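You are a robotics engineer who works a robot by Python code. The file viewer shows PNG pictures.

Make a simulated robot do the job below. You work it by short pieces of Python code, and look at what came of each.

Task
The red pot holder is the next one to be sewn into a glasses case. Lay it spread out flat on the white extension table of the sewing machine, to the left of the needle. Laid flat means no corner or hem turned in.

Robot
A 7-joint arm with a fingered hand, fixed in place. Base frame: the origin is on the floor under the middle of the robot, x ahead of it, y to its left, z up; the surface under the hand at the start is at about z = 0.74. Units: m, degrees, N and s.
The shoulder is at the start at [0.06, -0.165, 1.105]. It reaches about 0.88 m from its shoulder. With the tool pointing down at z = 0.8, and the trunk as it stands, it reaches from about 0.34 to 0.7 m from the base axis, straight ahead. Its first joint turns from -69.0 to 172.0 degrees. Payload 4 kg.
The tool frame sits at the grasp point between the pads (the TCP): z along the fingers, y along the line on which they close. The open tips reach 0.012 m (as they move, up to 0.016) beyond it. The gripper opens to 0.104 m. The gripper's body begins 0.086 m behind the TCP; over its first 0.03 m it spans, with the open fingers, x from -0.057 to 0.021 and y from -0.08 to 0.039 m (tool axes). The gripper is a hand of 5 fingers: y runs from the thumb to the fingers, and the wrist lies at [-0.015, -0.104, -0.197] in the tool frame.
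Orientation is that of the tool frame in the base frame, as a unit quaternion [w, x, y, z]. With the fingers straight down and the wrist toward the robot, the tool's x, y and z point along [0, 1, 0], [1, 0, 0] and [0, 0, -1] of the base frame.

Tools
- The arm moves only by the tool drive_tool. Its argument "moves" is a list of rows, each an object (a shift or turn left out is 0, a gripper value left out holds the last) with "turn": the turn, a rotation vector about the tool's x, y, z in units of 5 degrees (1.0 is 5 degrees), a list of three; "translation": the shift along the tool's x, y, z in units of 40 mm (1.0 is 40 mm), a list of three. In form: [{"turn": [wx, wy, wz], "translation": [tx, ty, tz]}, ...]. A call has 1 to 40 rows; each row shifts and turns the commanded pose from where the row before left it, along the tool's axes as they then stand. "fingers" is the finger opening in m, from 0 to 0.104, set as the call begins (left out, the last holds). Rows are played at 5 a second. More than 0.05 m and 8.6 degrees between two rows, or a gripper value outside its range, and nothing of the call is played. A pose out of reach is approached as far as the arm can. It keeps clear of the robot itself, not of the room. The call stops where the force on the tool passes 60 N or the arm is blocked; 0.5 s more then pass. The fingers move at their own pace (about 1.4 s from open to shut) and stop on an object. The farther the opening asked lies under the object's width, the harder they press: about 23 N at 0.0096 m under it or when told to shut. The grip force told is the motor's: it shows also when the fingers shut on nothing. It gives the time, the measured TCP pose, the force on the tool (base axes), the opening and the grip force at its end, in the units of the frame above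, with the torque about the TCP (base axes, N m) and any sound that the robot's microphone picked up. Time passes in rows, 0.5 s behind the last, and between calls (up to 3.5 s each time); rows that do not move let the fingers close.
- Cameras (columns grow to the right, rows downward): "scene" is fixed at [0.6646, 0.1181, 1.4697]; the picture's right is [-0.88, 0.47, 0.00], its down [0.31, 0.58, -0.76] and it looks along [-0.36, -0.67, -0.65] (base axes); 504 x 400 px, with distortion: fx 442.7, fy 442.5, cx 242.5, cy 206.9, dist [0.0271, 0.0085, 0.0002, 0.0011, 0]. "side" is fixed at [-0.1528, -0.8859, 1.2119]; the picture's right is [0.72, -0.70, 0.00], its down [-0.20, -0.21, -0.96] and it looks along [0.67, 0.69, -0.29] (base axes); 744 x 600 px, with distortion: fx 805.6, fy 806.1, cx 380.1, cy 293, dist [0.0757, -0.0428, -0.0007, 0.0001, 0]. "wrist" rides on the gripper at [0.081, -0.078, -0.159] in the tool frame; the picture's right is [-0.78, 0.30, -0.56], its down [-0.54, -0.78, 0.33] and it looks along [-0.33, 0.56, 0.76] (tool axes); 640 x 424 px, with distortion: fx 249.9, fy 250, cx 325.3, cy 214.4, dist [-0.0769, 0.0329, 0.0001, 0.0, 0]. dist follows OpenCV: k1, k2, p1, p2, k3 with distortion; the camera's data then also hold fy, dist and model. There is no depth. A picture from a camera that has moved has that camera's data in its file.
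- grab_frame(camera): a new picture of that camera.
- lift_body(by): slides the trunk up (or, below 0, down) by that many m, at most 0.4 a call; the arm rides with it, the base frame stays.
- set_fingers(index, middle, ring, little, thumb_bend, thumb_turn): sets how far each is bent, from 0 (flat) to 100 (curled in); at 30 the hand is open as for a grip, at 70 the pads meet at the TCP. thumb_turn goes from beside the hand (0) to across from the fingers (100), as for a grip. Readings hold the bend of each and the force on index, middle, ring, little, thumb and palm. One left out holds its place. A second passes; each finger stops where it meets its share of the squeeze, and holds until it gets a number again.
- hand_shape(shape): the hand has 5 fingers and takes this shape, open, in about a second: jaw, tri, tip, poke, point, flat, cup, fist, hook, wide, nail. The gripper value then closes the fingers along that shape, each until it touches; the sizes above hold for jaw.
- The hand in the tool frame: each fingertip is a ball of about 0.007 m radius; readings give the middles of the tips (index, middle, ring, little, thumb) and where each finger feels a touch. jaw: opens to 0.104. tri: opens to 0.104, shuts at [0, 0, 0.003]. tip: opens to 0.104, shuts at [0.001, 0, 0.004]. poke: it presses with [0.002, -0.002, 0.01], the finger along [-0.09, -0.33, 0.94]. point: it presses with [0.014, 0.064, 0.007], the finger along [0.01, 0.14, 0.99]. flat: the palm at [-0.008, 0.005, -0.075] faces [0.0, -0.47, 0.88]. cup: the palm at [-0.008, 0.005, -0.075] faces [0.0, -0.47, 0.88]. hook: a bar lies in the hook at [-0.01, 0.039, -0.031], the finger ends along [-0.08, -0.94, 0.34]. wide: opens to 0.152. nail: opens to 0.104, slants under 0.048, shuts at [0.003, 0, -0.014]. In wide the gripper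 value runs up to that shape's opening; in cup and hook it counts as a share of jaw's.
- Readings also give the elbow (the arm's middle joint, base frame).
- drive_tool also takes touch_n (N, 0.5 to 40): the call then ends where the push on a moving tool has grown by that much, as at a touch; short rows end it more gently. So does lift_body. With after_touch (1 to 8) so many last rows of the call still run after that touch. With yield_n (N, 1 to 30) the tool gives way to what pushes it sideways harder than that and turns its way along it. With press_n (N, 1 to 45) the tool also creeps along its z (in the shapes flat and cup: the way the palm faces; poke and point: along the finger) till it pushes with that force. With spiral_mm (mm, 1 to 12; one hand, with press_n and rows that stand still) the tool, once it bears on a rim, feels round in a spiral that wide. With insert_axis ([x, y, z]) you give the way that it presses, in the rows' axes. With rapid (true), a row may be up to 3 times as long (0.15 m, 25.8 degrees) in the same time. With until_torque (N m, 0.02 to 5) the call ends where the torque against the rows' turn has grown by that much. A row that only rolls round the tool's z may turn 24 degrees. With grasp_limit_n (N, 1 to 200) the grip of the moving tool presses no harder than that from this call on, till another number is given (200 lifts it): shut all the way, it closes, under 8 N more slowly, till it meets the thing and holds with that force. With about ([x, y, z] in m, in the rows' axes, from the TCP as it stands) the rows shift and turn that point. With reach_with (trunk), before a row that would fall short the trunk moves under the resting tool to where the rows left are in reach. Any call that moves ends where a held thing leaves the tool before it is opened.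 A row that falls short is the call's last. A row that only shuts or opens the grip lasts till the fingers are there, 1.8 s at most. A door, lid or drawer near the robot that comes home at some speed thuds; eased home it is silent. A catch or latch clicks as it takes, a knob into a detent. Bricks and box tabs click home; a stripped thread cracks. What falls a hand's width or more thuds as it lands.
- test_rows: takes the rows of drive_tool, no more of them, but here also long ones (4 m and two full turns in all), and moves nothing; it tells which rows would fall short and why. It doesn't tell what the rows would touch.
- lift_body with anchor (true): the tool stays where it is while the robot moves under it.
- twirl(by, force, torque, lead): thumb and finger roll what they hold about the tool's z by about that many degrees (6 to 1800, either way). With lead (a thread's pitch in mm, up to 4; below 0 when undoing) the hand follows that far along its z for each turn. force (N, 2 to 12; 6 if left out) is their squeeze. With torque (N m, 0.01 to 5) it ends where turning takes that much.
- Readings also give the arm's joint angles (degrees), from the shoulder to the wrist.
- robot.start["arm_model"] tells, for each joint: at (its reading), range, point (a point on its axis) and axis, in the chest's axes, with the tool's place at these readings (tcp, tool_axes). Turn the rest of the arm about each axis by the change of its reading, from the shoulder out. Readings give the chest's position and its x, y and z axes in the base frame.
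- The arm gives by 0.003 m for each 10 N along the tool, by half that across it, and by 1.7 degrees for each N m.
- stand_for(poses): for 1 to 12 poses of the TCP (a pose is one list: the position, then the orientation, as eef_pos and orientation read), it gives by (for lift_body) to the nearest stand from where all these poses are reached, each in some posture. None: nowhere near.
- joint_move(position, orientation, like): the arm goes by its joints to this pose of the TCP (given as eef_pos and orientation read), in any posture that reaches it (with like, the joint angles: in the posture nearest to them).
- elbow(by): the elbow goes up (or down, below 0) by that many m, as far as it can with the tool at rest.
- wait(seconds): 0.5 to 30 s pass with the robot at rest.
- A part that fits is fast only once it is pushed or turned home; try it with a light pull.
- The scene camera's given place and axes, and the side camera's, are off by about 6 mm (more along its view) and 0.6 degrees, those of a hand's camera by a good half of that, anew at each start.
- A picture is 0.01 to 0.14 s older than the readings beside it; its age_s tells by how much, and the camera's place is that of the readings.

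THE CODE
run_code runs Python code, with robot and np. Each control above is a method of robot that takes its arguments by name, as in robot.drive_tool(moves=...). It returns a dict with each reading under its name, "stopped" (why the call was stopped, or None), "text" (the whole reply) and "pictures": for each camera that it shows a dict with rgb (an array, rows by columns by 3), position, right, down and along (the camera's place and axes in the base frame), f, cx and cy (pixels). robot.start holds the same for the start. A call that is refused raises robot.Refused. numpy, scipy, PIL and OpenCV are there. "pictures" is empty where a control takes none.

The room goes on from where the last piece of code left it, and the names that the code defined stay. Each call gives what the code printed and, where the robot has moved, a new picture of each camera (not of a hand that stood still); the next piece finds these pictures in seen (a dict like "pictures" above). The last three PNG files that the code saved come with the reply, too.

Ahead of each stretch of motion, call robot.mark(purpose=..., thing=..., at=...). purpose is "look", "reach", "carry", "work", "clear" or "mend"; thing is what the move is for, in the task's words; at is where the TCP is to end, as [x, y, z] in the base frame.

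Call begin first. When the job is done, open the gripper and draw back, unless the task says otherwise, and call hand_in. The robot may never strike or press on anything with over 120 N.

Request:
begin()

```text
The code runs in /workdir/runs/start0.
t: 0.0
eef_pos: [0.3181, -0.4146, 1.1368]
orientation: [-0.001, 0.707, 0.707, 0.001]
ft_force: [-1.0, -0.3, 0.2]
torque: [-0.02, -0.01, 0.0]
opening: 0.1038
finger_force: 0.0
shape: jaw
bend: [30.0, 30.0, 30.0, 30.0, 30.0, 97.0]
finger forces: [0.0, 0.1, 0.1, 0.0, 0.0, 0.0]
fingertips: [[0.006, 0.0583, 0.0029], [-0.0103, 0.0595, 0.0043], [-0.0277, 0.0592, 0.0], [-0.0428, 0.0575, -0.0192], [0.0, -0.059, 0.0012]]
joint angles: [53.6, 127.9, -28.3, 117.1, 120.6, -68.7, 6.1]
elbow: [-0.0906, -0.439, 1.2372]
trunk travel left (down, up): [-0.6, 0.31]
chest position: [0.0002, -0.005, 1.1049]
chest axes: [[1.0, 0.0002, 0.0], [-0.0002, 1.0, 0.0038], [0.0, -0.0038, 1.0]]
at 0 s; pictures: scene, wrist, side
```

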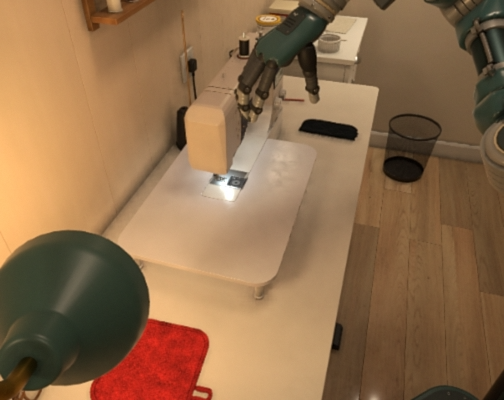

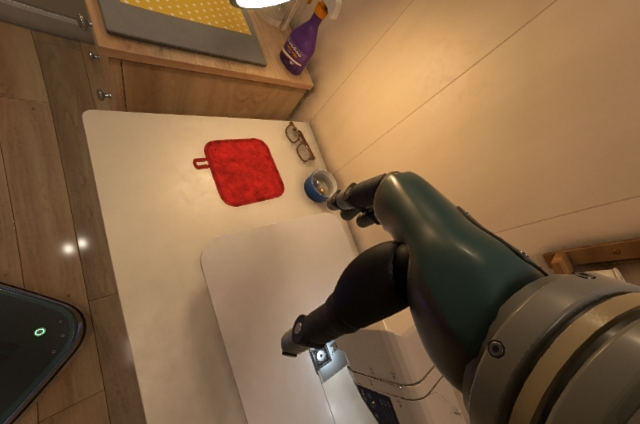

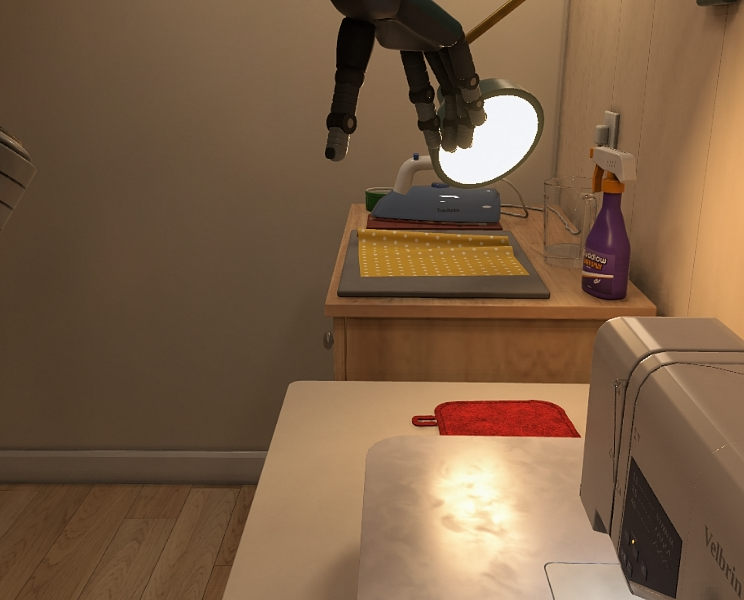

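```python
import numpy as np, cv2
from PIL import Image
S=robot.start
for k,v in S.items():
    if k!='pictures': print(k, v)
for n,p in S['pictures'].items():
    print(n,{k:v for k,v in p.items() if k!='rgb'})
    im=Image.fromarray(p['rgb']); im=im.resize((im.width*2,im.height*2),Image.LANCZOS); im.save(f'{n}0.png')
```

```text
stopped None
text t: 0.0
eef_pos: [0.3181, -0.4146, 1.1368]
orientation: [-0.001, 0.707, 0.707, 0.001]
ft_force: [-1.0, -0.3, 0.2]
torque: [-0.02, -0.01, 0.0]
opening: 0.1038
finger_force: 0.0
shape: jaw
bend: [30.0, 30.0, 30.0, 30.0, 30.0, 97.0]
finger forces: [0.0, 0.1, 0.1, 0.0, 0.0, 0.0]
fingertips: [[0.006, 0.0583, 0.0029], [-0.0103, 0.0595, 0.0043], [-0.0277, 0.0592, 0.0], [-0.0428, 0.0575, -0.0192], [0.0, -0.059, 0.0012]]
joint angles: [53.6, 127.9, -28.3, 117.1, 120.6, -68.7, 6.1]
elbow: [-0.0906, -0.439, 1.2372]
trunk travel left (down, up): [-0.6, 0.31]
chest position: [0.0002, -0.005, 1.1049]
chest axes: [[1.0, 0.0002, 0.0], [-0.0002, 1.0, 0.0038], [0.0, -0.0038, 1.0]]
t 0.0
eef_pos [0.3181, -0.4146, 1.1368]
orientation [-0.001, 0.707, 0.707, 0.001]
ft_force [-1.0, -0.3, 0.2]
torque [-0.02, -0.01, 0.0]
opening 0.1038
finger_force 0.0
shape jaw
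bend [30.0, 30.0, 30.0, 30.0, 30.0, 97.0]
finger forces [0.0, 0.1, 0.1, 0.0, 0.0, 0.0]
fingertips [[0.006, 0.0583, 0.0029], [-0.0103, 0.0595, 0.0043], [-0.0277, 0.0592, 0.0], [-0.0428, 0.0575, -0.0192], [0.0, -0.059, 0.0012]]
joint angles [53.6, 127.9, -28.3, 117.1, 120.6, -68.7, 6.1]
elbow [-0.0906, -0.439, 1.2372]
trunk travel left (down, up) [-0.6, 0.31]
chest position [0.0002, -0.005, 1.1049]
chest axes [[1.0, 0.0002, 0.0], [-0.0002, 1.0, 0.0038], [0.0, -0.0038, 1.0]]
arm_model {'at': [53.57, 127.94, -28.26, 117.07, 120.6, -68.72, 6.08], 'range': [[-66.0, 170.0], [-23.0, 147.0], [-147.0, 147.0], [2.0, 144.0], [-164.0, 164.0], [-115.0, 115.0], [-172.0, 172.0]], 'point': [[0.06, -0.0908, 0.0003], [0.06, -0.1608, 0.0005], [0.0095, -0.2411, 0.0381], [-0.0918, -0.4343, 0.1354], [0.005, -0.4406, 0.1738], [0.2136, -0.4187, 0.2319], [0.2467, -0.419, 0.188]], 'axis': [[0.0, -1.0, 0.0038], [-0.5937, -0.003, -0.8047], [-0.4947, -0.7873, 0.368], [-0.2779, 0.5446, 0.7914], [0.9584, 0.1007, 0.2672], [0.0848, -0.9939, 0.0704], [0.6018, -0.0053, -0.7986]], 'slides': [False, False, False, False, False, False, False], 'tcp': [0.318, -0.405, 0.0346], 'tool_axes': [[-0.0002, 1.0, -0.0067], [1.0, 0.0002, 0.0], [0.0, -0.0067, -1.0]]}
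scene {'position': array([0.6646, 0.1181, 1.4697]), 'right': array([-0.8825,  0.4704,  0.    ]), 'down': array([ 0.3076,  0.577 , -0.7566]), 'along': array([-0.3559, -0.6677, -0.6539]), 'f': 442.7, 'cx': 242.5, 'cy': 206.9, 'fy': 442.5, 'dist': array([0.0271, 0.0085, 0.0002, 0.0011, 0.    ]), 'model': 'radial', 'age_s': 0.078}
wrist {'position': array([ 0.2406, -0.3313,  1.2947]), 'right': array([ 0.2962, -0.7766,  0.556 ]), 'down': array([-0.7775, -0.5342, -0.332 ]), 'along': array([ 0.5548, -0.3339, -0.762 ]), 'f': 249.9, 'cx': 325.3, 'cy': 214.4, 'fy': 250.0, 'dist': array([-0.0769,  0.0329,  0.0001,  0.    ,  0.    ]), 'model': 'radial', 'age_s': 0.051}
side {'position': array([-0.1528, -0.8859,  1.2119]), 'right': array([ 0.718, -0.696,  0.   ]), 'down': array([-0.2013, -0.2077, -0.9572]), 'along': array([ 0.6663,  0.6873, -0.2893]), 'f': 805.6, 'cx': 380.1, 'cy': 293.0, 'fy': 806.1, 'dist': array([ 0.0757, -0.0428, -0.0007,  0.0001,  0.    ]), 'model': 'radial', 'age_s': 0.071}
at 0 s; pictures: scene0.png, wrist0.png, side0.png
```

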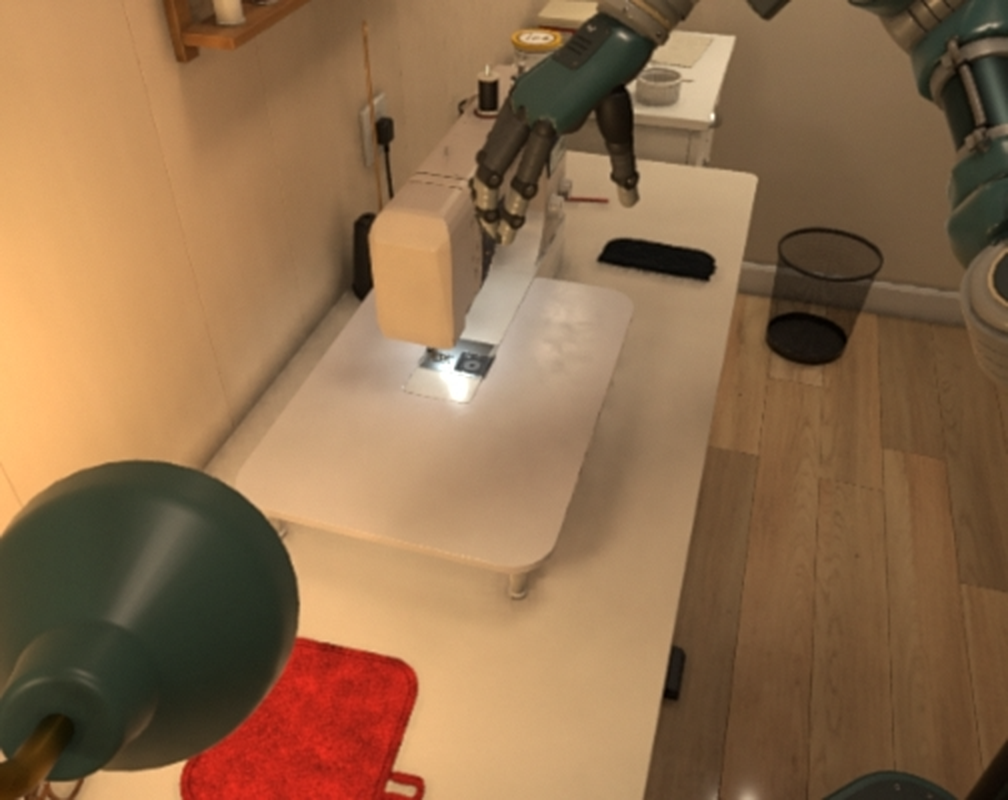

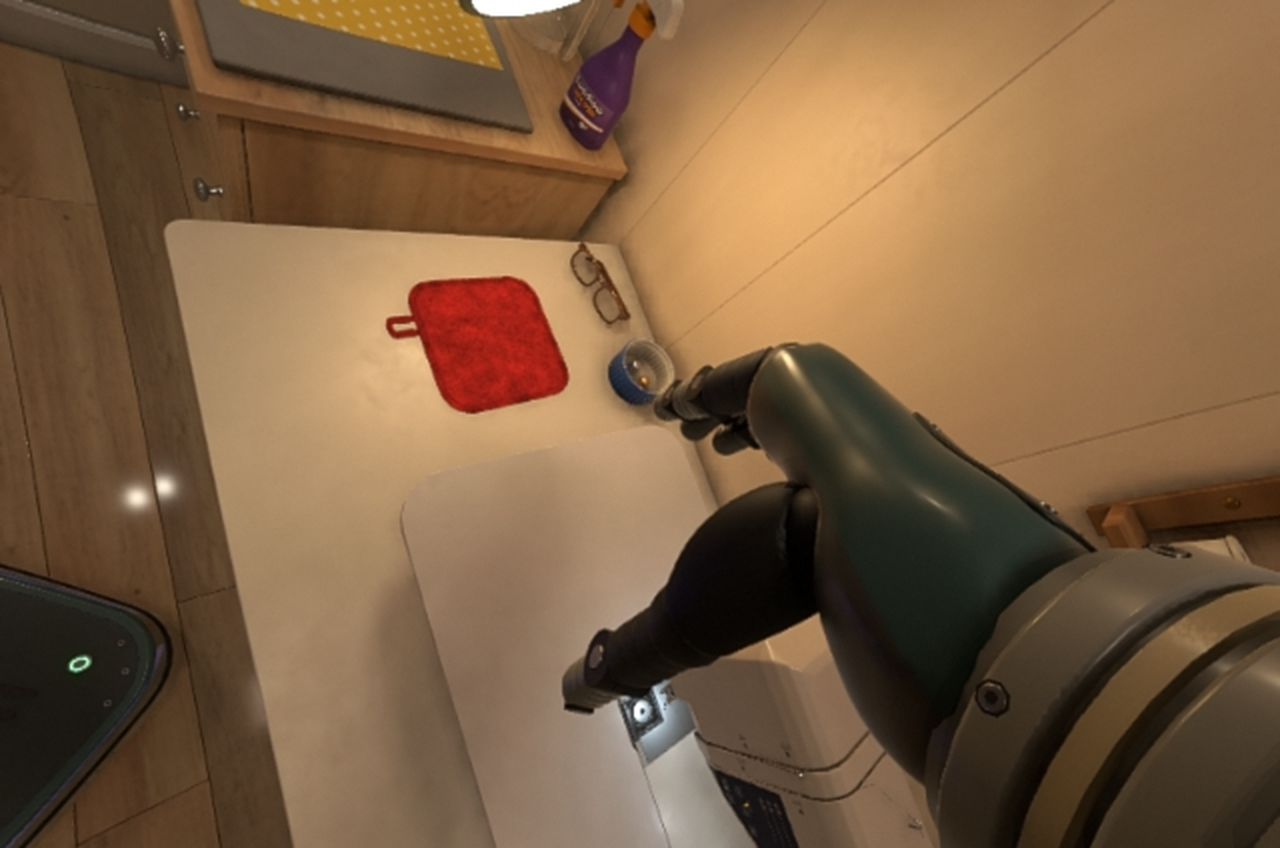

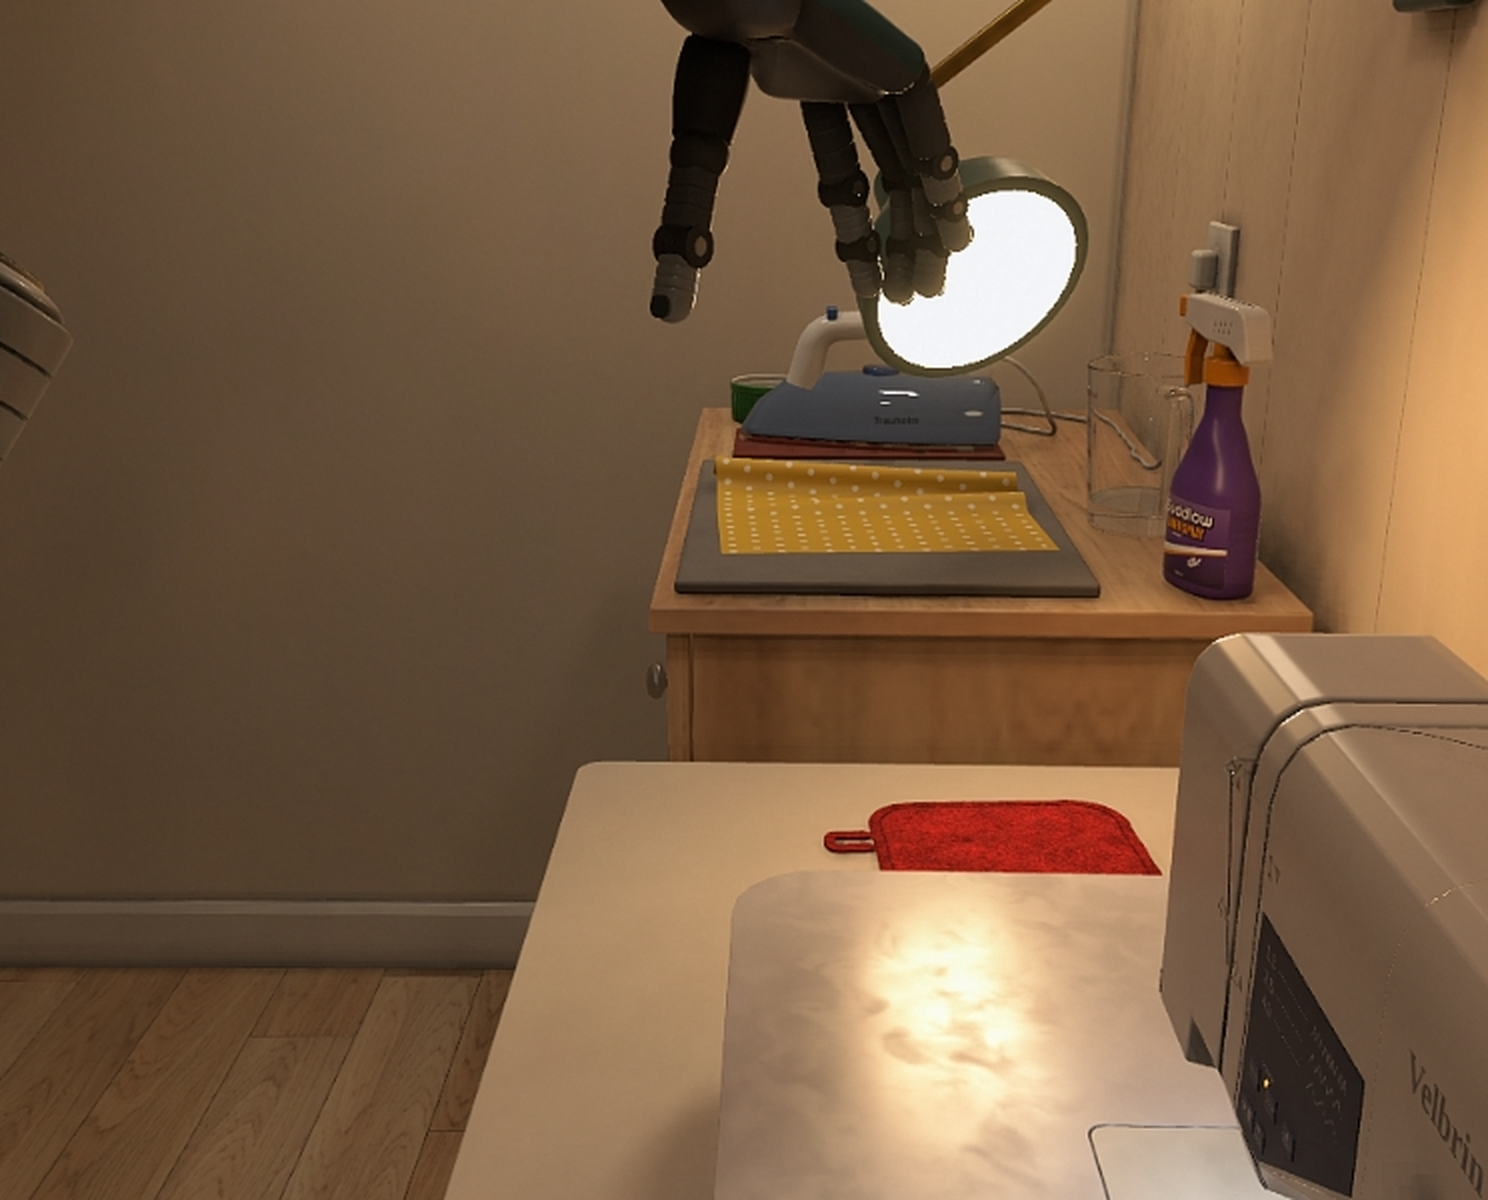

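```python
from scipy.spatial.transform import Rotation as Rot
def Kd(p): return np.array([[p['f'],0,p['cx']],[0,p.get('fy',p['f']),p['cy']],[0,0,1.]]), np.array(p['dist'],float)
def Rc(p): return np.array([p['right'],p['down'],p['along']],float)
def ray(p,u,v):
    K,d=Kd(p); x=cv2.undistortPoints(np.array([[[u,v]]],float),K,d)[0,0]
    r=Rc(p).T@np.array([x[0],x[1],1]); return np.array(p['position'],float), r/np.linalg.norm(r)
def onz(p,u,v,z):
    o,r=ray(p,u,v); return o+r*(z-o[2])/r[2]
def proj(p,X):
    X=np.atleast_2d(X).astype(float); K,d=Kd(p)
    c=(X-p['position'])@Rc(p).T
    uv,_=cv2.projectPoints(c,np.zeros(3),np.zeros(3),K,d); return uv[:,0,:]
def tri(*obs):
    A=np.zeros((3,3));b=np.zeros(3);rs=[]
    for p,u,v in obs:
        o,r=ray(p,u,v);M=np.eye(3)-np.outer(r,r);A+=M;b+=M@o;rs.append((o,M))
    X=np.linalg.solve(A,b); return X.round(4),[round(float(np.linalg.norm(M@(X-o))),4) for o,M in rs]
def ortho(p,z,x0,x1,y0,y1,res=0.001):
    xs=np.arange(x1,x0,-res); ys=np.arange(y1,y0,-res)
    XX,YY=np.meshgrid(xs,ys,indexing='ij')
    P=np.stack([XX,YY,np.full_like(XX,z)],-1).reshape(-1,3)
    uv=proj(p,P); c=(P-p['position'])@Rc(p).T
    uv[(c[:,2]<0.05)|(np.hypot(c[:,0],c[:,1])/np.maximum(c[:,2],1e-3)>2.0)]=-10
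    uv=uv.reshape(*XX.shape,2).astype(np.float32)
    im=cv2.remap(p['rgb'],uv[...,0],uv[...,1],cv2.INTER_CUBIC)
    for x in np.arange(np.ceil(x0*10)/10,x1,0.1):
        r=int((x1-x)/res); cv2.line(im,(0,r),(im.shape[1],r),(0,255,255),1); cv2.putText(im,f'x{x:.1f}',(2,r-2),0,0.4,(0,255,255),1)
    for y in np.arange(np.ceil(y0*10)/10,y1,0.1):
        c=int((y1-y)/res); cv2.line(im,(c,0),(c,im.shape[0]),(0,255,255),1); cv2.putText(im,f'y{y:.1f}',(c+2,12),0,0.4,(0,255,255),1)
    return im
P0=S['pictures']; sc,wr,sd=P0['scene'],P0['wrist'],P0['side']
print('loop tip',tri((sc,423/2,789/2),(wr,387/2,327/2),(sd,824/2,842/2)))
print('loop tip',tri((sc,423/2,789/2),(wr,387/2,327/2)))
print('desk corner',tri((wr,168/2,224/2),(sd,582/2,765/2)))
print('ext corner',tri((sc,540/2,562/2),(wr,410/2,490/2),(sd,750/2,885/2)))
print('bobbin',tri((sc,473/2,364/2),(wr,642/2,711/2)))
a=ortho(wr,0.74,0.0,0.95,-0.8,0.35); b=ortho(sc,0.74,0.0,0.95,-0.8,0.35)
Image.fromarray(a).save('o1.png');Image.fromarray(b).save('o2.png')
```

```text
loop tip (array([ 0.5452, -0.2232,  0.7474]), [0.0033, 0.0021, 0.002])
loop tip (array([ 0.5444, -0.2221,  0.75  ]), [0.0024, 0.0024])
desk corner (array([ 0.5124, -0.0152,  0.747 ]), [0.0014, 0.0014])
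ext corner (array([ 0.3718, -0.3365,  0.8216]), [0.0071, 0.007, 0.0016])
bobbin (array([ 0.2866, -0.6302,  0.8281]), [0.0053, 0.0053])
at 0 s; pictures: o1.png, o2.png
```

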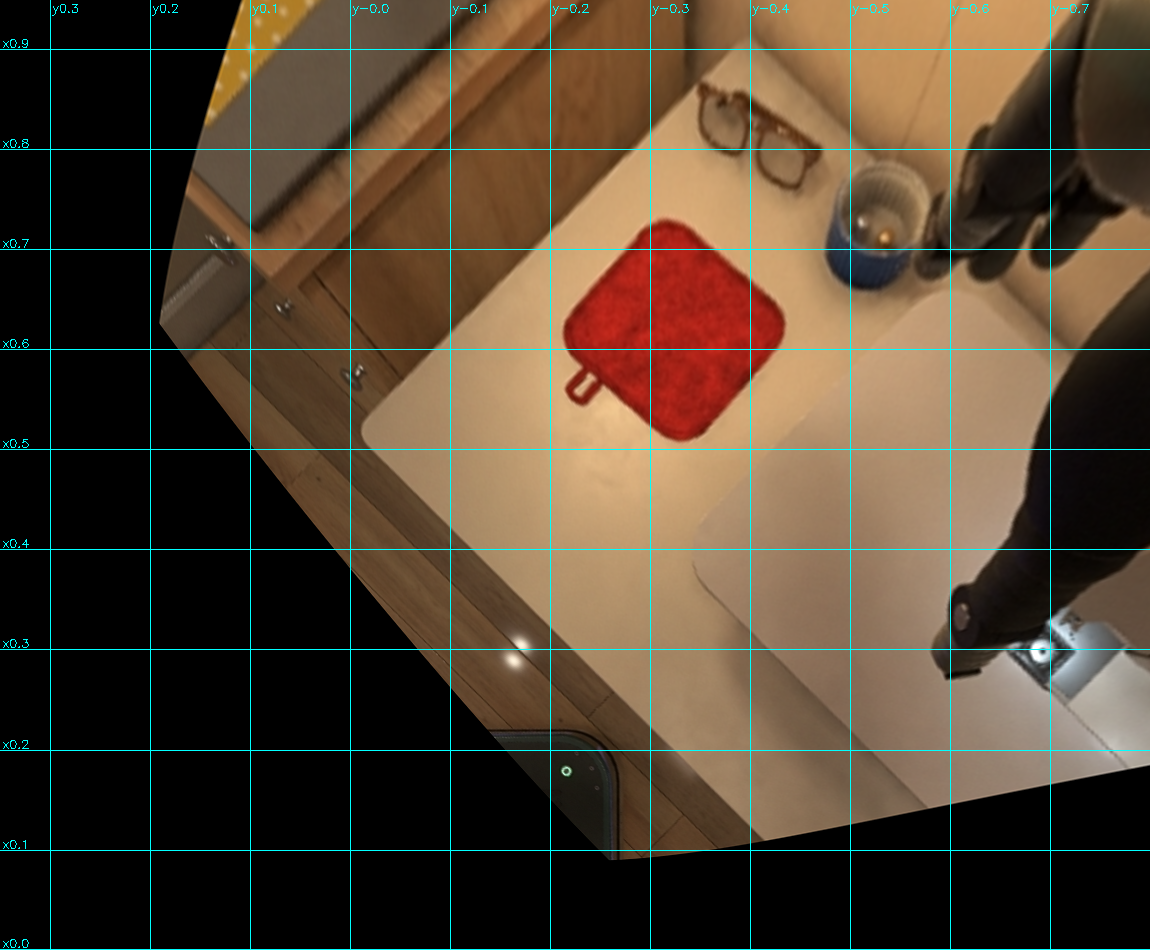

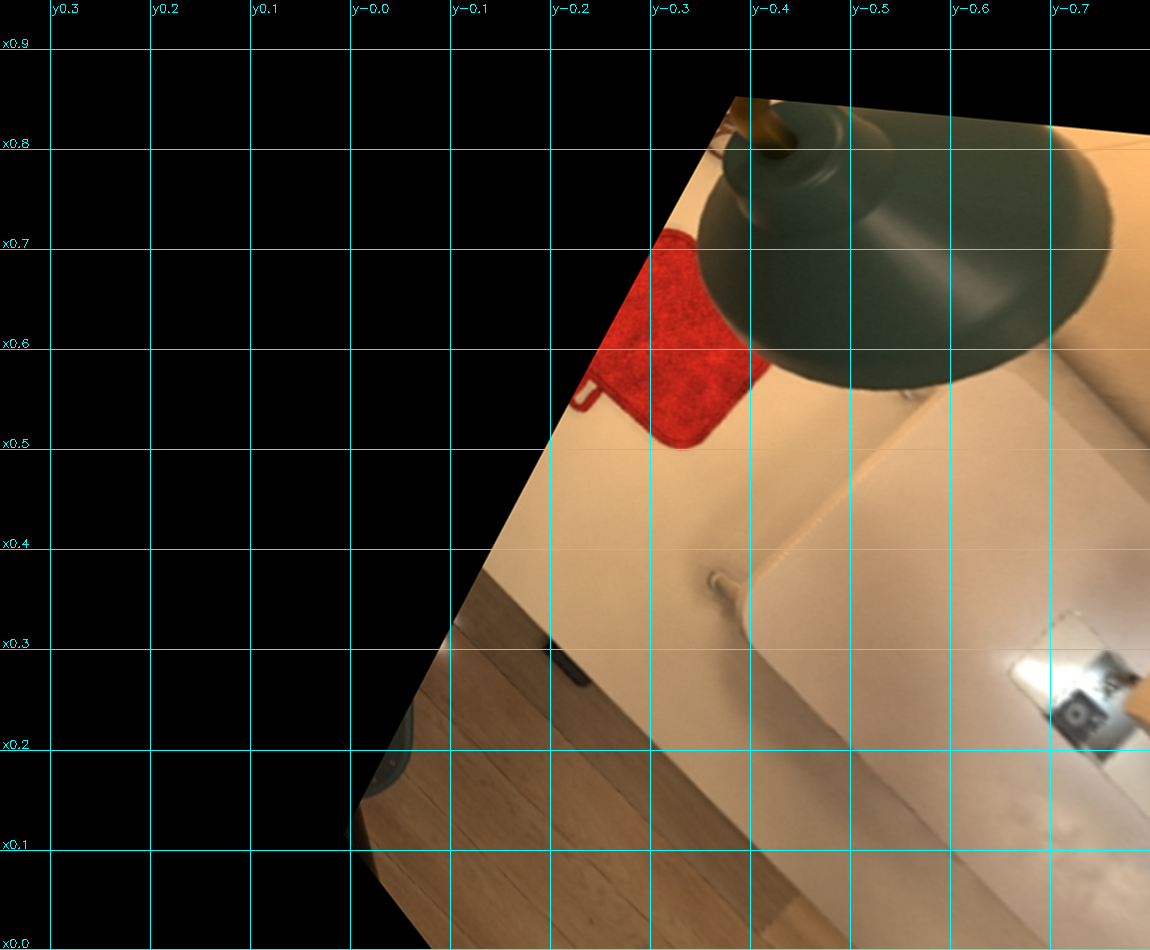

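```python
ang=np.radians(-45)
U=np.array([np.cos(ang),np.sin(ang),0]);V=np.array([-np.sin(ang),np.cos(ang),0]);Z=np.array([0,0,1.])
def W(u,v,z): return u*U+v*V+z*Z
def T(X): X=np.asarray(X); return np.stack([X@U,X@V,X@Z],-1)
def orthoT(p,z,u0,u1,v0,v1,res=0.001,g=0.05):
    us=np.arange(u1,u0,-res); vs=np.arange(v1,v0,-res)
    UU,VV=np.meshgrid(us,vs,indexing='ij')
    P=UU.reshape(-1,1)*U+VV.reshape(-1,1)*V+z*Z
    uv=proj(p,P); c=(P-p['position'])@Rc(p).T
    uv[(c[:,2]<0.02)|(np.hypot(c[:,0],c[:,1])/np.maximum(c[:,2],1e-3)>2.0)]=-10
    uv=uv.reshape(*UU.shape,2).astype(np.float32)
    im=cv2.remap(p['rgb'],uv[...,0],uv[...,1],cv2.INTER_CUBIC); ov=im.copy()
    for x in np.arange(np.ceil(u0/g)*g,u1,g):
        r=int(round((u1-x)/res)); cv2.line(ov,(0,r),(im.shape[1],r),(0,255,255),1); cv2.putText(im,f'u{x:.2f}',(2,r-2),0,0.4,(0,255,255),1)
    for y in np.arange(np.ceil(v0/g)*g,v1,g):
        c=int(round((v1-y)/res)); cv2.line(ov,(c,0),(c,im.shape[0]),(0,255,255),1); cv2.putText(im,f'{y:.2f}',(c+2,12),0,0.4,(0,255,255),1)
    return cv2.addWeighted(im,0.65,ov,0.35,0)
Image.fromarray(np.vstack([orthoT(wr,0.745,0.3,0.95,-0.45,0.45),orthoT(sc,0.745,0.3,0.95,-0.45,0.45)])).save('o1.png')
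Image.fromarray(np.vstack([orthoT(p,0.82,0.4,0.95,-0.55,0.25) for p in (wr,sc,sd)])).save('o2.png')
im=Image.fromarray(wr['rgb']).crop((180,120,300,220)).resize((1200,1000),Image.BICUBIC); im.save('o3.png')
print('lamp',tri((sd,975/2,275/2),(sc,150/2,600/2)))
```

```text
lamp (array([ 0.6856, -0.2168,  1.0989]), [0.0039, 0.0039])
at 0 s; pictures: o1.png, o2.png, o3.png
```

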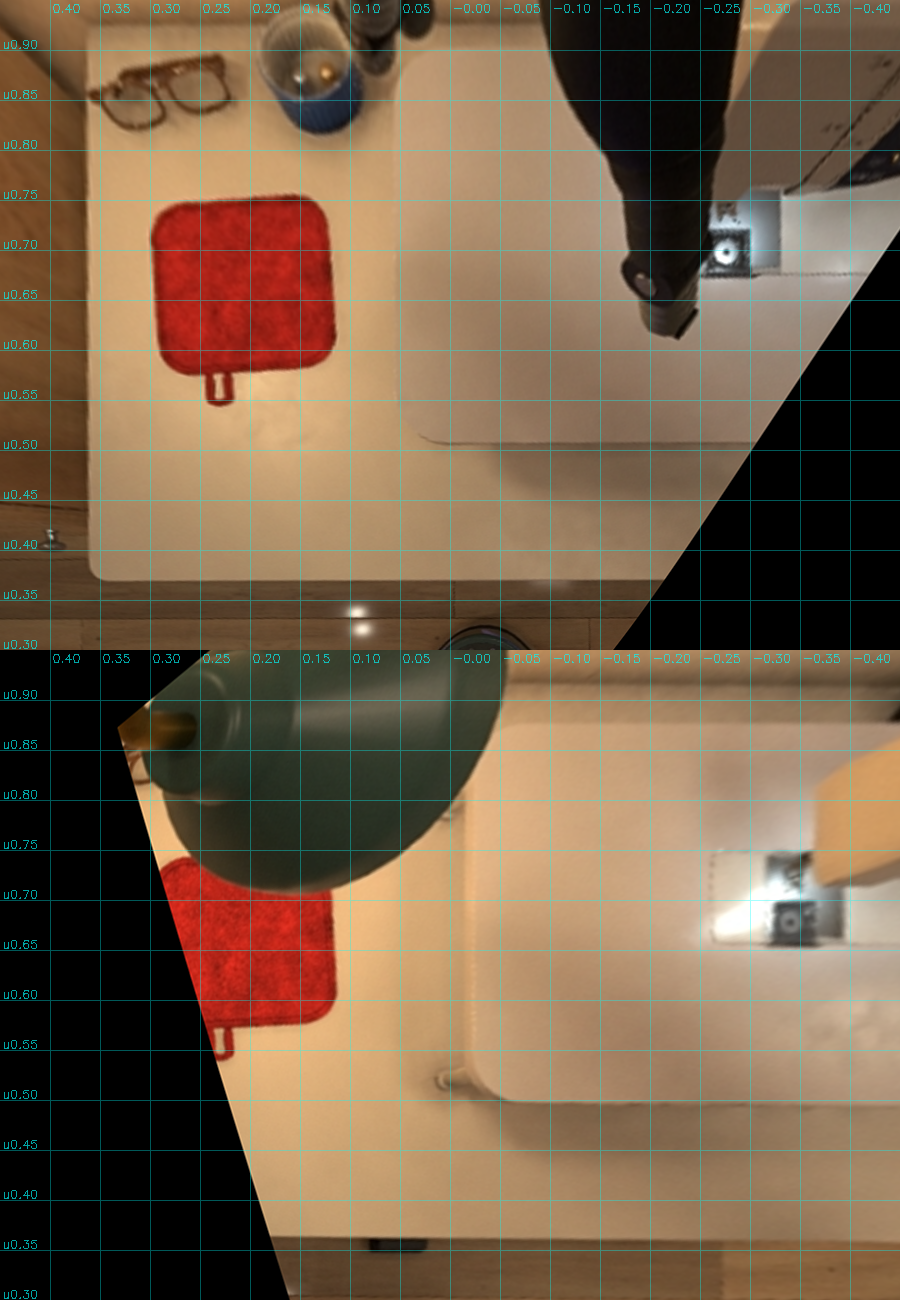

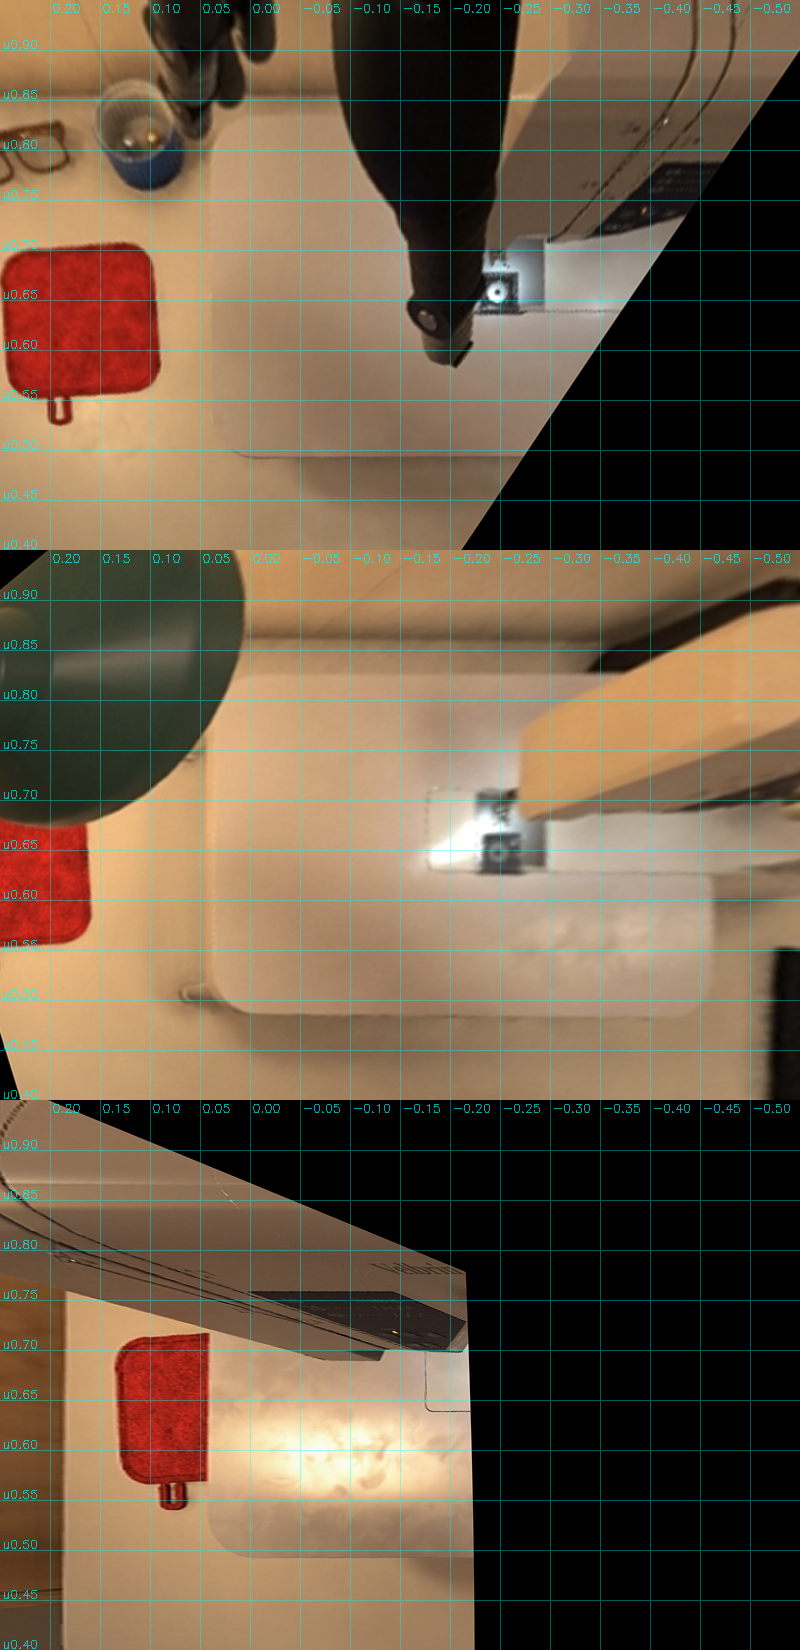

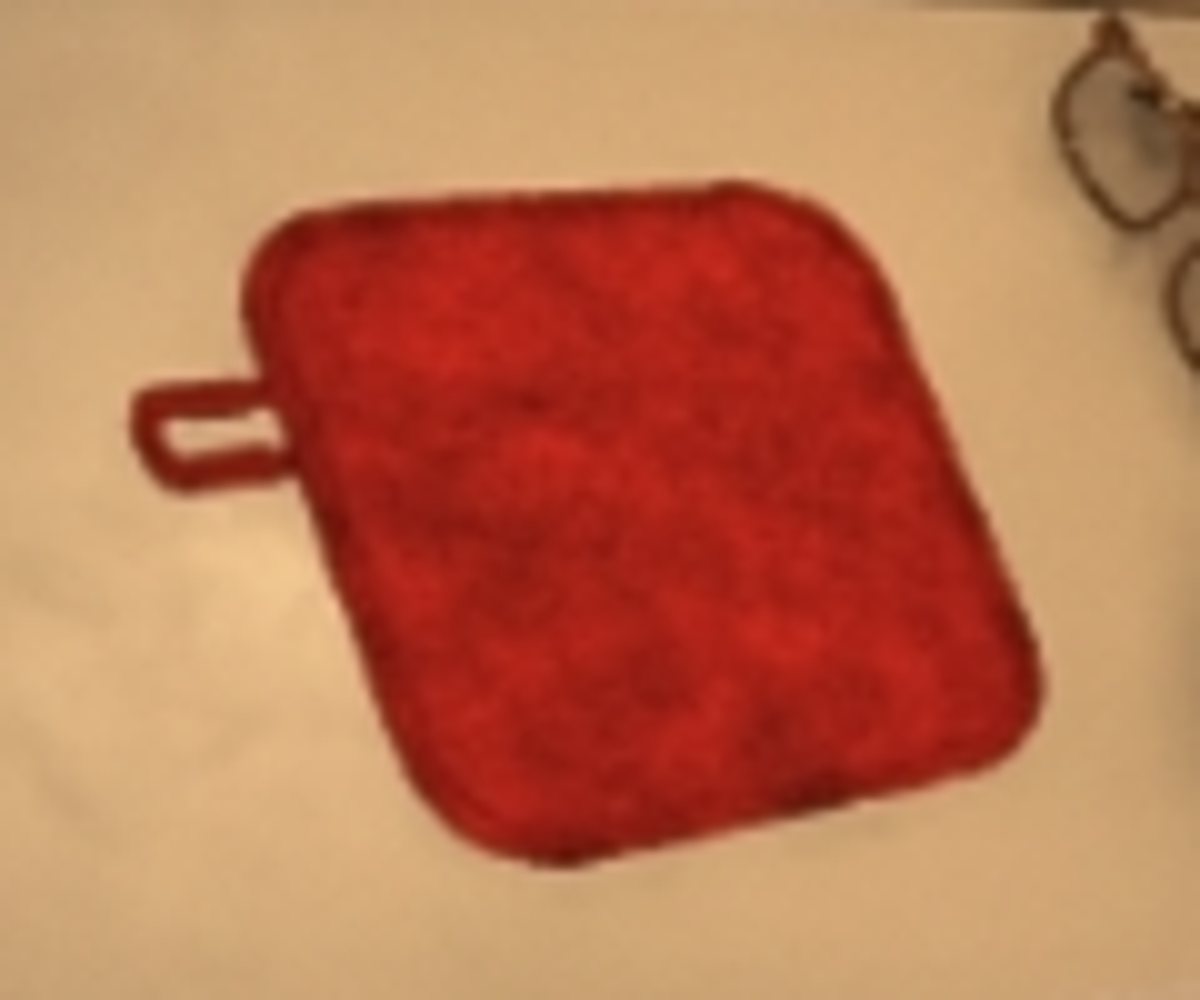

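```python
from scipy.spatial.transform import Slerp
from scipy.interpolate import CubicSpline
def redmask(rgb):
    a=rgb.astype(float); return ((a[...,0]>1.9*a[...,1])&(a[...,0]>1.9*a[...,2])&(a[...,0]>55)&(a[...,1]<1.9*a[...,2]+8)).astype(np.uint8)
def outline(p,z):
    m=redmask(p['rgb']); cs,_=cv2.findContours(m,cv2.RETR_EXTERNAL,cv2.CHAIN_APPROX_NONE); c=max(cs,key=cv2.contourArea)[:,0,:]
    return np.array([T(onz(p,a,b,z)) for a,b in c])
def rect(p,z):
    o=outline(p,z); im=np.zeros((1200,1200),np.uint8)
    cv2.fillPoly(im,[np.round(np.c_[o[:,0]*1000,o[:,1]*1000+600]).astype(np.int32)],1)
    im=cv2.morphologyEx(im,cv2.MORPH_OPEN,cv2.getStructuringElement(cv2.MORPH_ELLIPSE,(45,45)))
    pts=cv2.findNonZero(im); r=cv2.minAreaRect(pts); return (r[0][0]/1000,(r[0][1]-600)/1000),r[1],r[2]
print(rect(wr,0.747))
def quatR(q): return Rot.from_quat([q[1],q[2],q[3],q[0]])
def Rdown(yaw,pitch=0):
    # yaw of tool y in base (deg); pitch about tool x
    a=np.radians(yaw); y=np.array([np.cos(a),np.sin(a),0]); z=np.array([0,0,-1.]); x=np.cross(y,z)
    return Rot.from_matrix(np.c_[x,y,z])*Rot.from_rotvec([np.radians(pitch),0,0])
def rows_from(poses,p0,R0):
    rows=[];p,R=np.array(p0,float),R0
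    for q,Q in poses:
        rows.append({'translation':(R.inv().apply(q-p)/0.04).tolist(),'turn':(np.degrees((R.inv()*Q).as_rotvec())/5).tolist()}); p,R=np.array(q,float),Q
    return rows
def path(st,pts,R1=None,n=12,ease=True):
    p0=np.array(st['eef_pos']);R0=quatR(st['orientation']); R1=R0 if R1 is None else R1
    P=np.array([p0]+list(pts)); d=np.r_[0,np.cumsum(np.linalg.norm(np.diff(P,axis=0),axis=1))]; d/=d[-1]
    cs=CubicSpline(d,P,bc_type='natural'); sl=Slerp([0,1],Rot.concatenate([R0,R1]))
    t=np.arange(1,n+1)/n; s=(0.75*(3*t**2-2*t**3)+0.25*t) if ease else t; s=np.clip(s,0,1)
    return rows_from([(cs(x),sl(x)) for x in s],p0,R0)
def show(r):
    print({k:r[k] for k in ('stopped','eef_pos','orientation','ft_force','torque','opening','finger_force','finger forces','fingertips','bend','joint angles','elbow') if k in r}); print('desk frame',T(r['eef_pos']).round(4))
st=S
YAW=-41
rows=path(st,[W(0.57,0.10,0.95),W(0.622,0.205,0.80)],Rdown(YAW),n=16)
print(max(np.linalg.norm(r['translation'])*.04 for r in rows),max(np.linalg.norm(r['turn'])*5 for r in rows))
print(robot.test_rows(moves=rows)['text'])
def q4(R): q=R.as_quat(); return [q[3],q[0],q[1],q[2]]
print(robot.stand_for(poses=[list(W(*x))+q4(Rdown(YAW)) for x in [(0.62,0.205,0.75),(0.7,-0.07,0.97),(0.6,-0.07,0.83)]])['text'])
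```

```text
((0.6613405151367188, 0.2059461669921875), (175.43167114257812, 175.5184326171875), 3.7313973903656006)
0.038181410336132336 3.50844908601494
every row is in reach
fingertips at the last pose, as now bent (base frame): [[0.632, -0.327, 0.797], [0.622, -0.341, 0.796], [0.611, -0.354, 0.8], [0.599, -0.363, 0.819], [0.54, -0.255, 0.798]]
by: 0.0
at 0 s; pictures: scene, wrist, side
```

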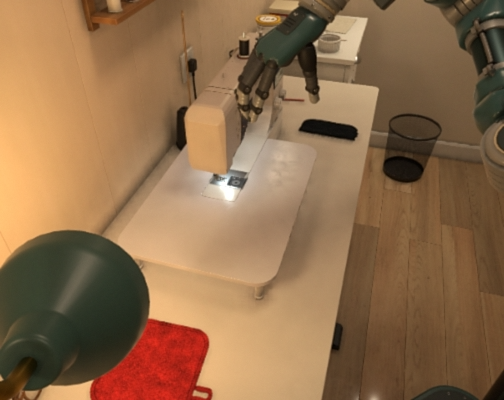

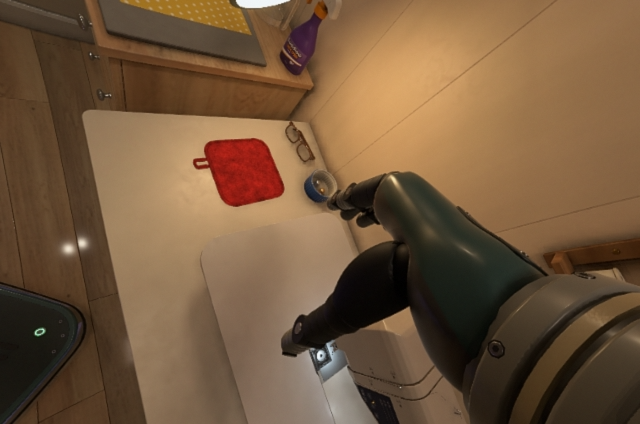

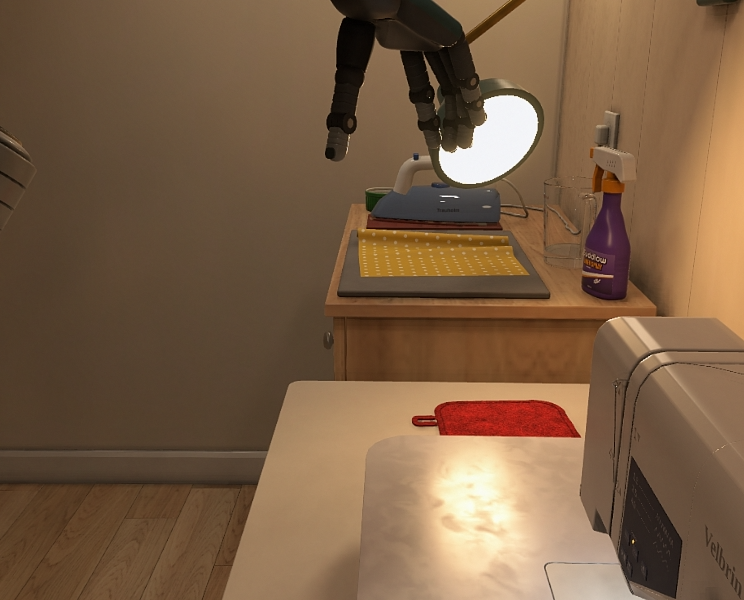

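```python
YAW=-41.3
g=W(0.624,0.2036,0.785)
robot.mark(purpose='reach',thing='red pot holder',at=[float(x) for x in W(0.624,0.2036,0.757)])
rows=path(st,[W(0.57,0.10,0.95),g],Rdown(YAW),n=16)
st=robot.drive_tool(moves=rows,fingers=0.055); show(st)
pw=st['pictures']['wrist']
Image.fromarray(pw['rgb']).resize((1280,848),Image.LANCZOS).save('w.png')
Image.fromarray(np.hstack([orthoT(pw,z,0.5,0.8,0.08,0.34,res=0.0005) for z in (0.742,0.75)])).save('o1.png')
```

```text
{'stopped': None, 'eef_pos': [0.5858, -0.2965, 0.784], 'orientation': [0.0, 0.911, 0.413, -0.002], 'ft_force': [-0.7, -0.7, 0.5], 'torque': [-0.03, 0.04, 0.0], 'opening': 0.0546, 'finger_force': 0.1, 'finger forces': [0.1, 0.0, 0.0, 0.0, 0.1, 0.0], 'fingertips': [[0.0059, 0.0344, 0.0045], [-0.0108, 0.0344, 0.0032], [-0.0266, 0.0348, -0.0002], [-0.0426, 0.0372, -0.0128], [0.0002, -0.0346, 0.0026]], 'bend': [49.0, 49.0, 49.0, 49.0, 49.0, 100.0], 'joint angles': [-63.2, 142.5, 25.8, 99.3, 59.6, -50.0, 118.1], 'elbow': [0.3131, -0.3656, 1.2125]}
desk frame [0.6239 0.2046 0.784 ]
Traceback (most recent call last):
  File "code5", line 7, in <module>
    pw=st['pictures']['wrist']
       ~~~~~~~~~~~~~~^^^^^^^^^
KeyError: 'wrist'
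at 4 s; pictures: scene, wrist, side
```

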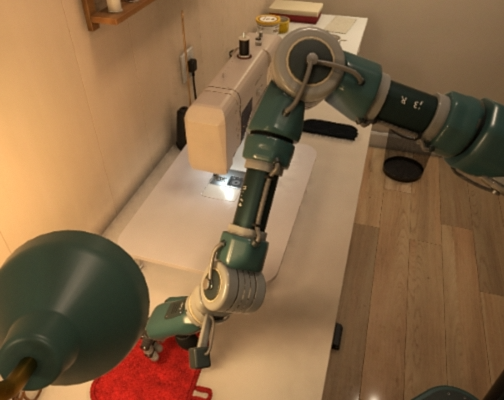

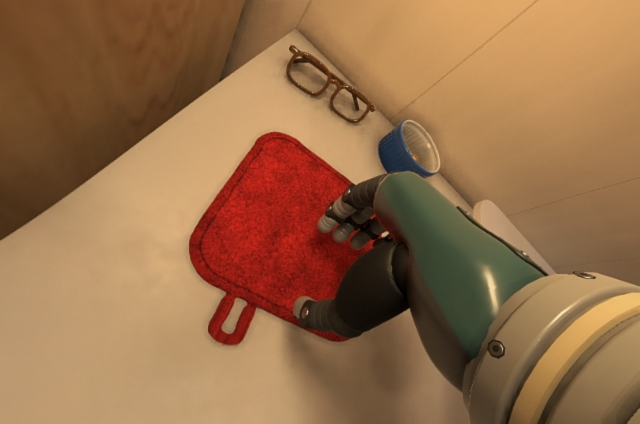

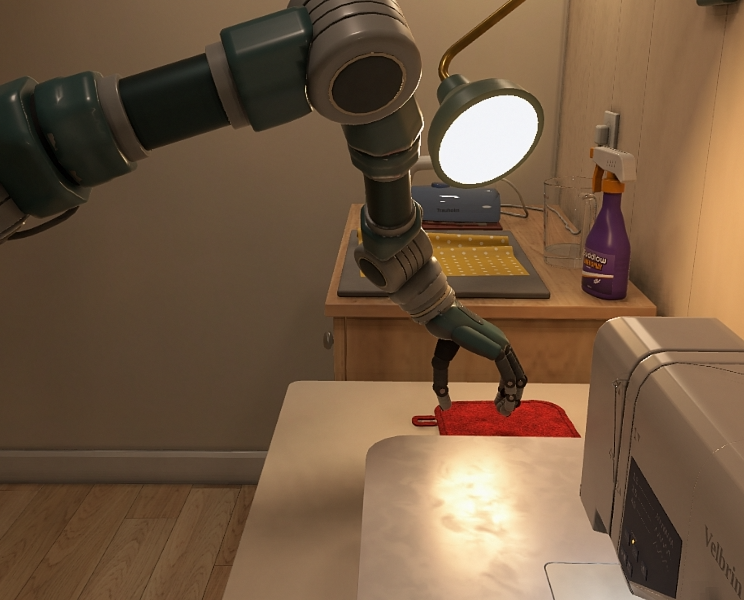

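```python
pw=seen['wrist']; P1=dict(seen)
print(st['text'])
Image.fromarray(pw['rgb']).crop((170,110,420,360)).resize((1000,1000),Image.LANCZOS).save('w.png')
Image.fromarray(np.hstack([orthoT(pw,z,0.5,0.8,0.08,0.34,res=0.0005) for z in (0.742,0.75)])).save('o1.png')
Image.fromarray(seen['side']['rgb']).crop((400,350,600,450)).resize((1200,600),Image.LANCZOS).save('s.png')
for z in (0.74,0.745,0.75,0.755):
    o=outline(pw,z); o0=outline(wr,z)
    print(z,o.min(0).round(4),o.max(0).round(4),o0.min(0).round(4),o0.max(0).round(4))
```

```text
t: 4.3
eef_pos: [0.5858, -0.2965, 0.784]
orientation: [0.0, 0.911, 0.413, -0.002]
ft_force: [-0.7, -0.7, 0.5]
torque: [-0.03, 0.04, 0.0]
opening: 0.0546
finger_force: 0.1
shape: jaw
bend: [49.0, 49.0, 49.0, 49.0, 49.0, 100.0]
finger forces: [0.1, 0.0, 0.0, 0.0, 0.1, 0.0]
fingertips: [[0.0059, 0.0344, 0.0045], [-0.0108, 0.0344, 0.0032], [-0.0266, 0.0348, -0.0002], [-0.0426, 0.0372, -0.0128], [0.0002, -0.0346, 0.0026]]
joint angles: [-63.2, 142.5, 25.8, 99.3, 59.6, -50.0, 118.1]
elbow: [0.3131, -0.3656, 1.2125]
joints allow a turn about the tool's z of: [20.0, -110.0]
trunk travel left (down, up): [-0.6, 0.31]
chest position: [0.0035, -0.003, 1.1046]
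chest axes: [[1.0, 0.0, -0.0027], [0.0, 1.0, 0.0029], [0.0027, -0.0029, 1.0]]
0.74 [0.5458 0.1304 0.74  ] [0.7569 0.3053 0.74  ] [0.5462 0.1164 0.74  ] [0.7583 0.3022 0.74  ]
0.745 [0.5457 0.1342 0.745 ] [0.7515 0.3048 0.745 ] [0.5449 0.1147 0.745 ] [0.7551 0.2989 0.745 ]
0.75 [0.5455 0.138  0.75  ] [0.7462 0.3043 0.75  ] [0.5436 0.1131 0.75  ] [0.7519 0.2956 0.75  ]
0.755 [0.5454 0.1417 0.755 ] [0.7408 0.3037 0.755 ] [0.5423 0.1115 0.755 ] [0.7487 0.2923 0.755 ]
at 4 s; pictures: w.png, o1.png, s.png
```

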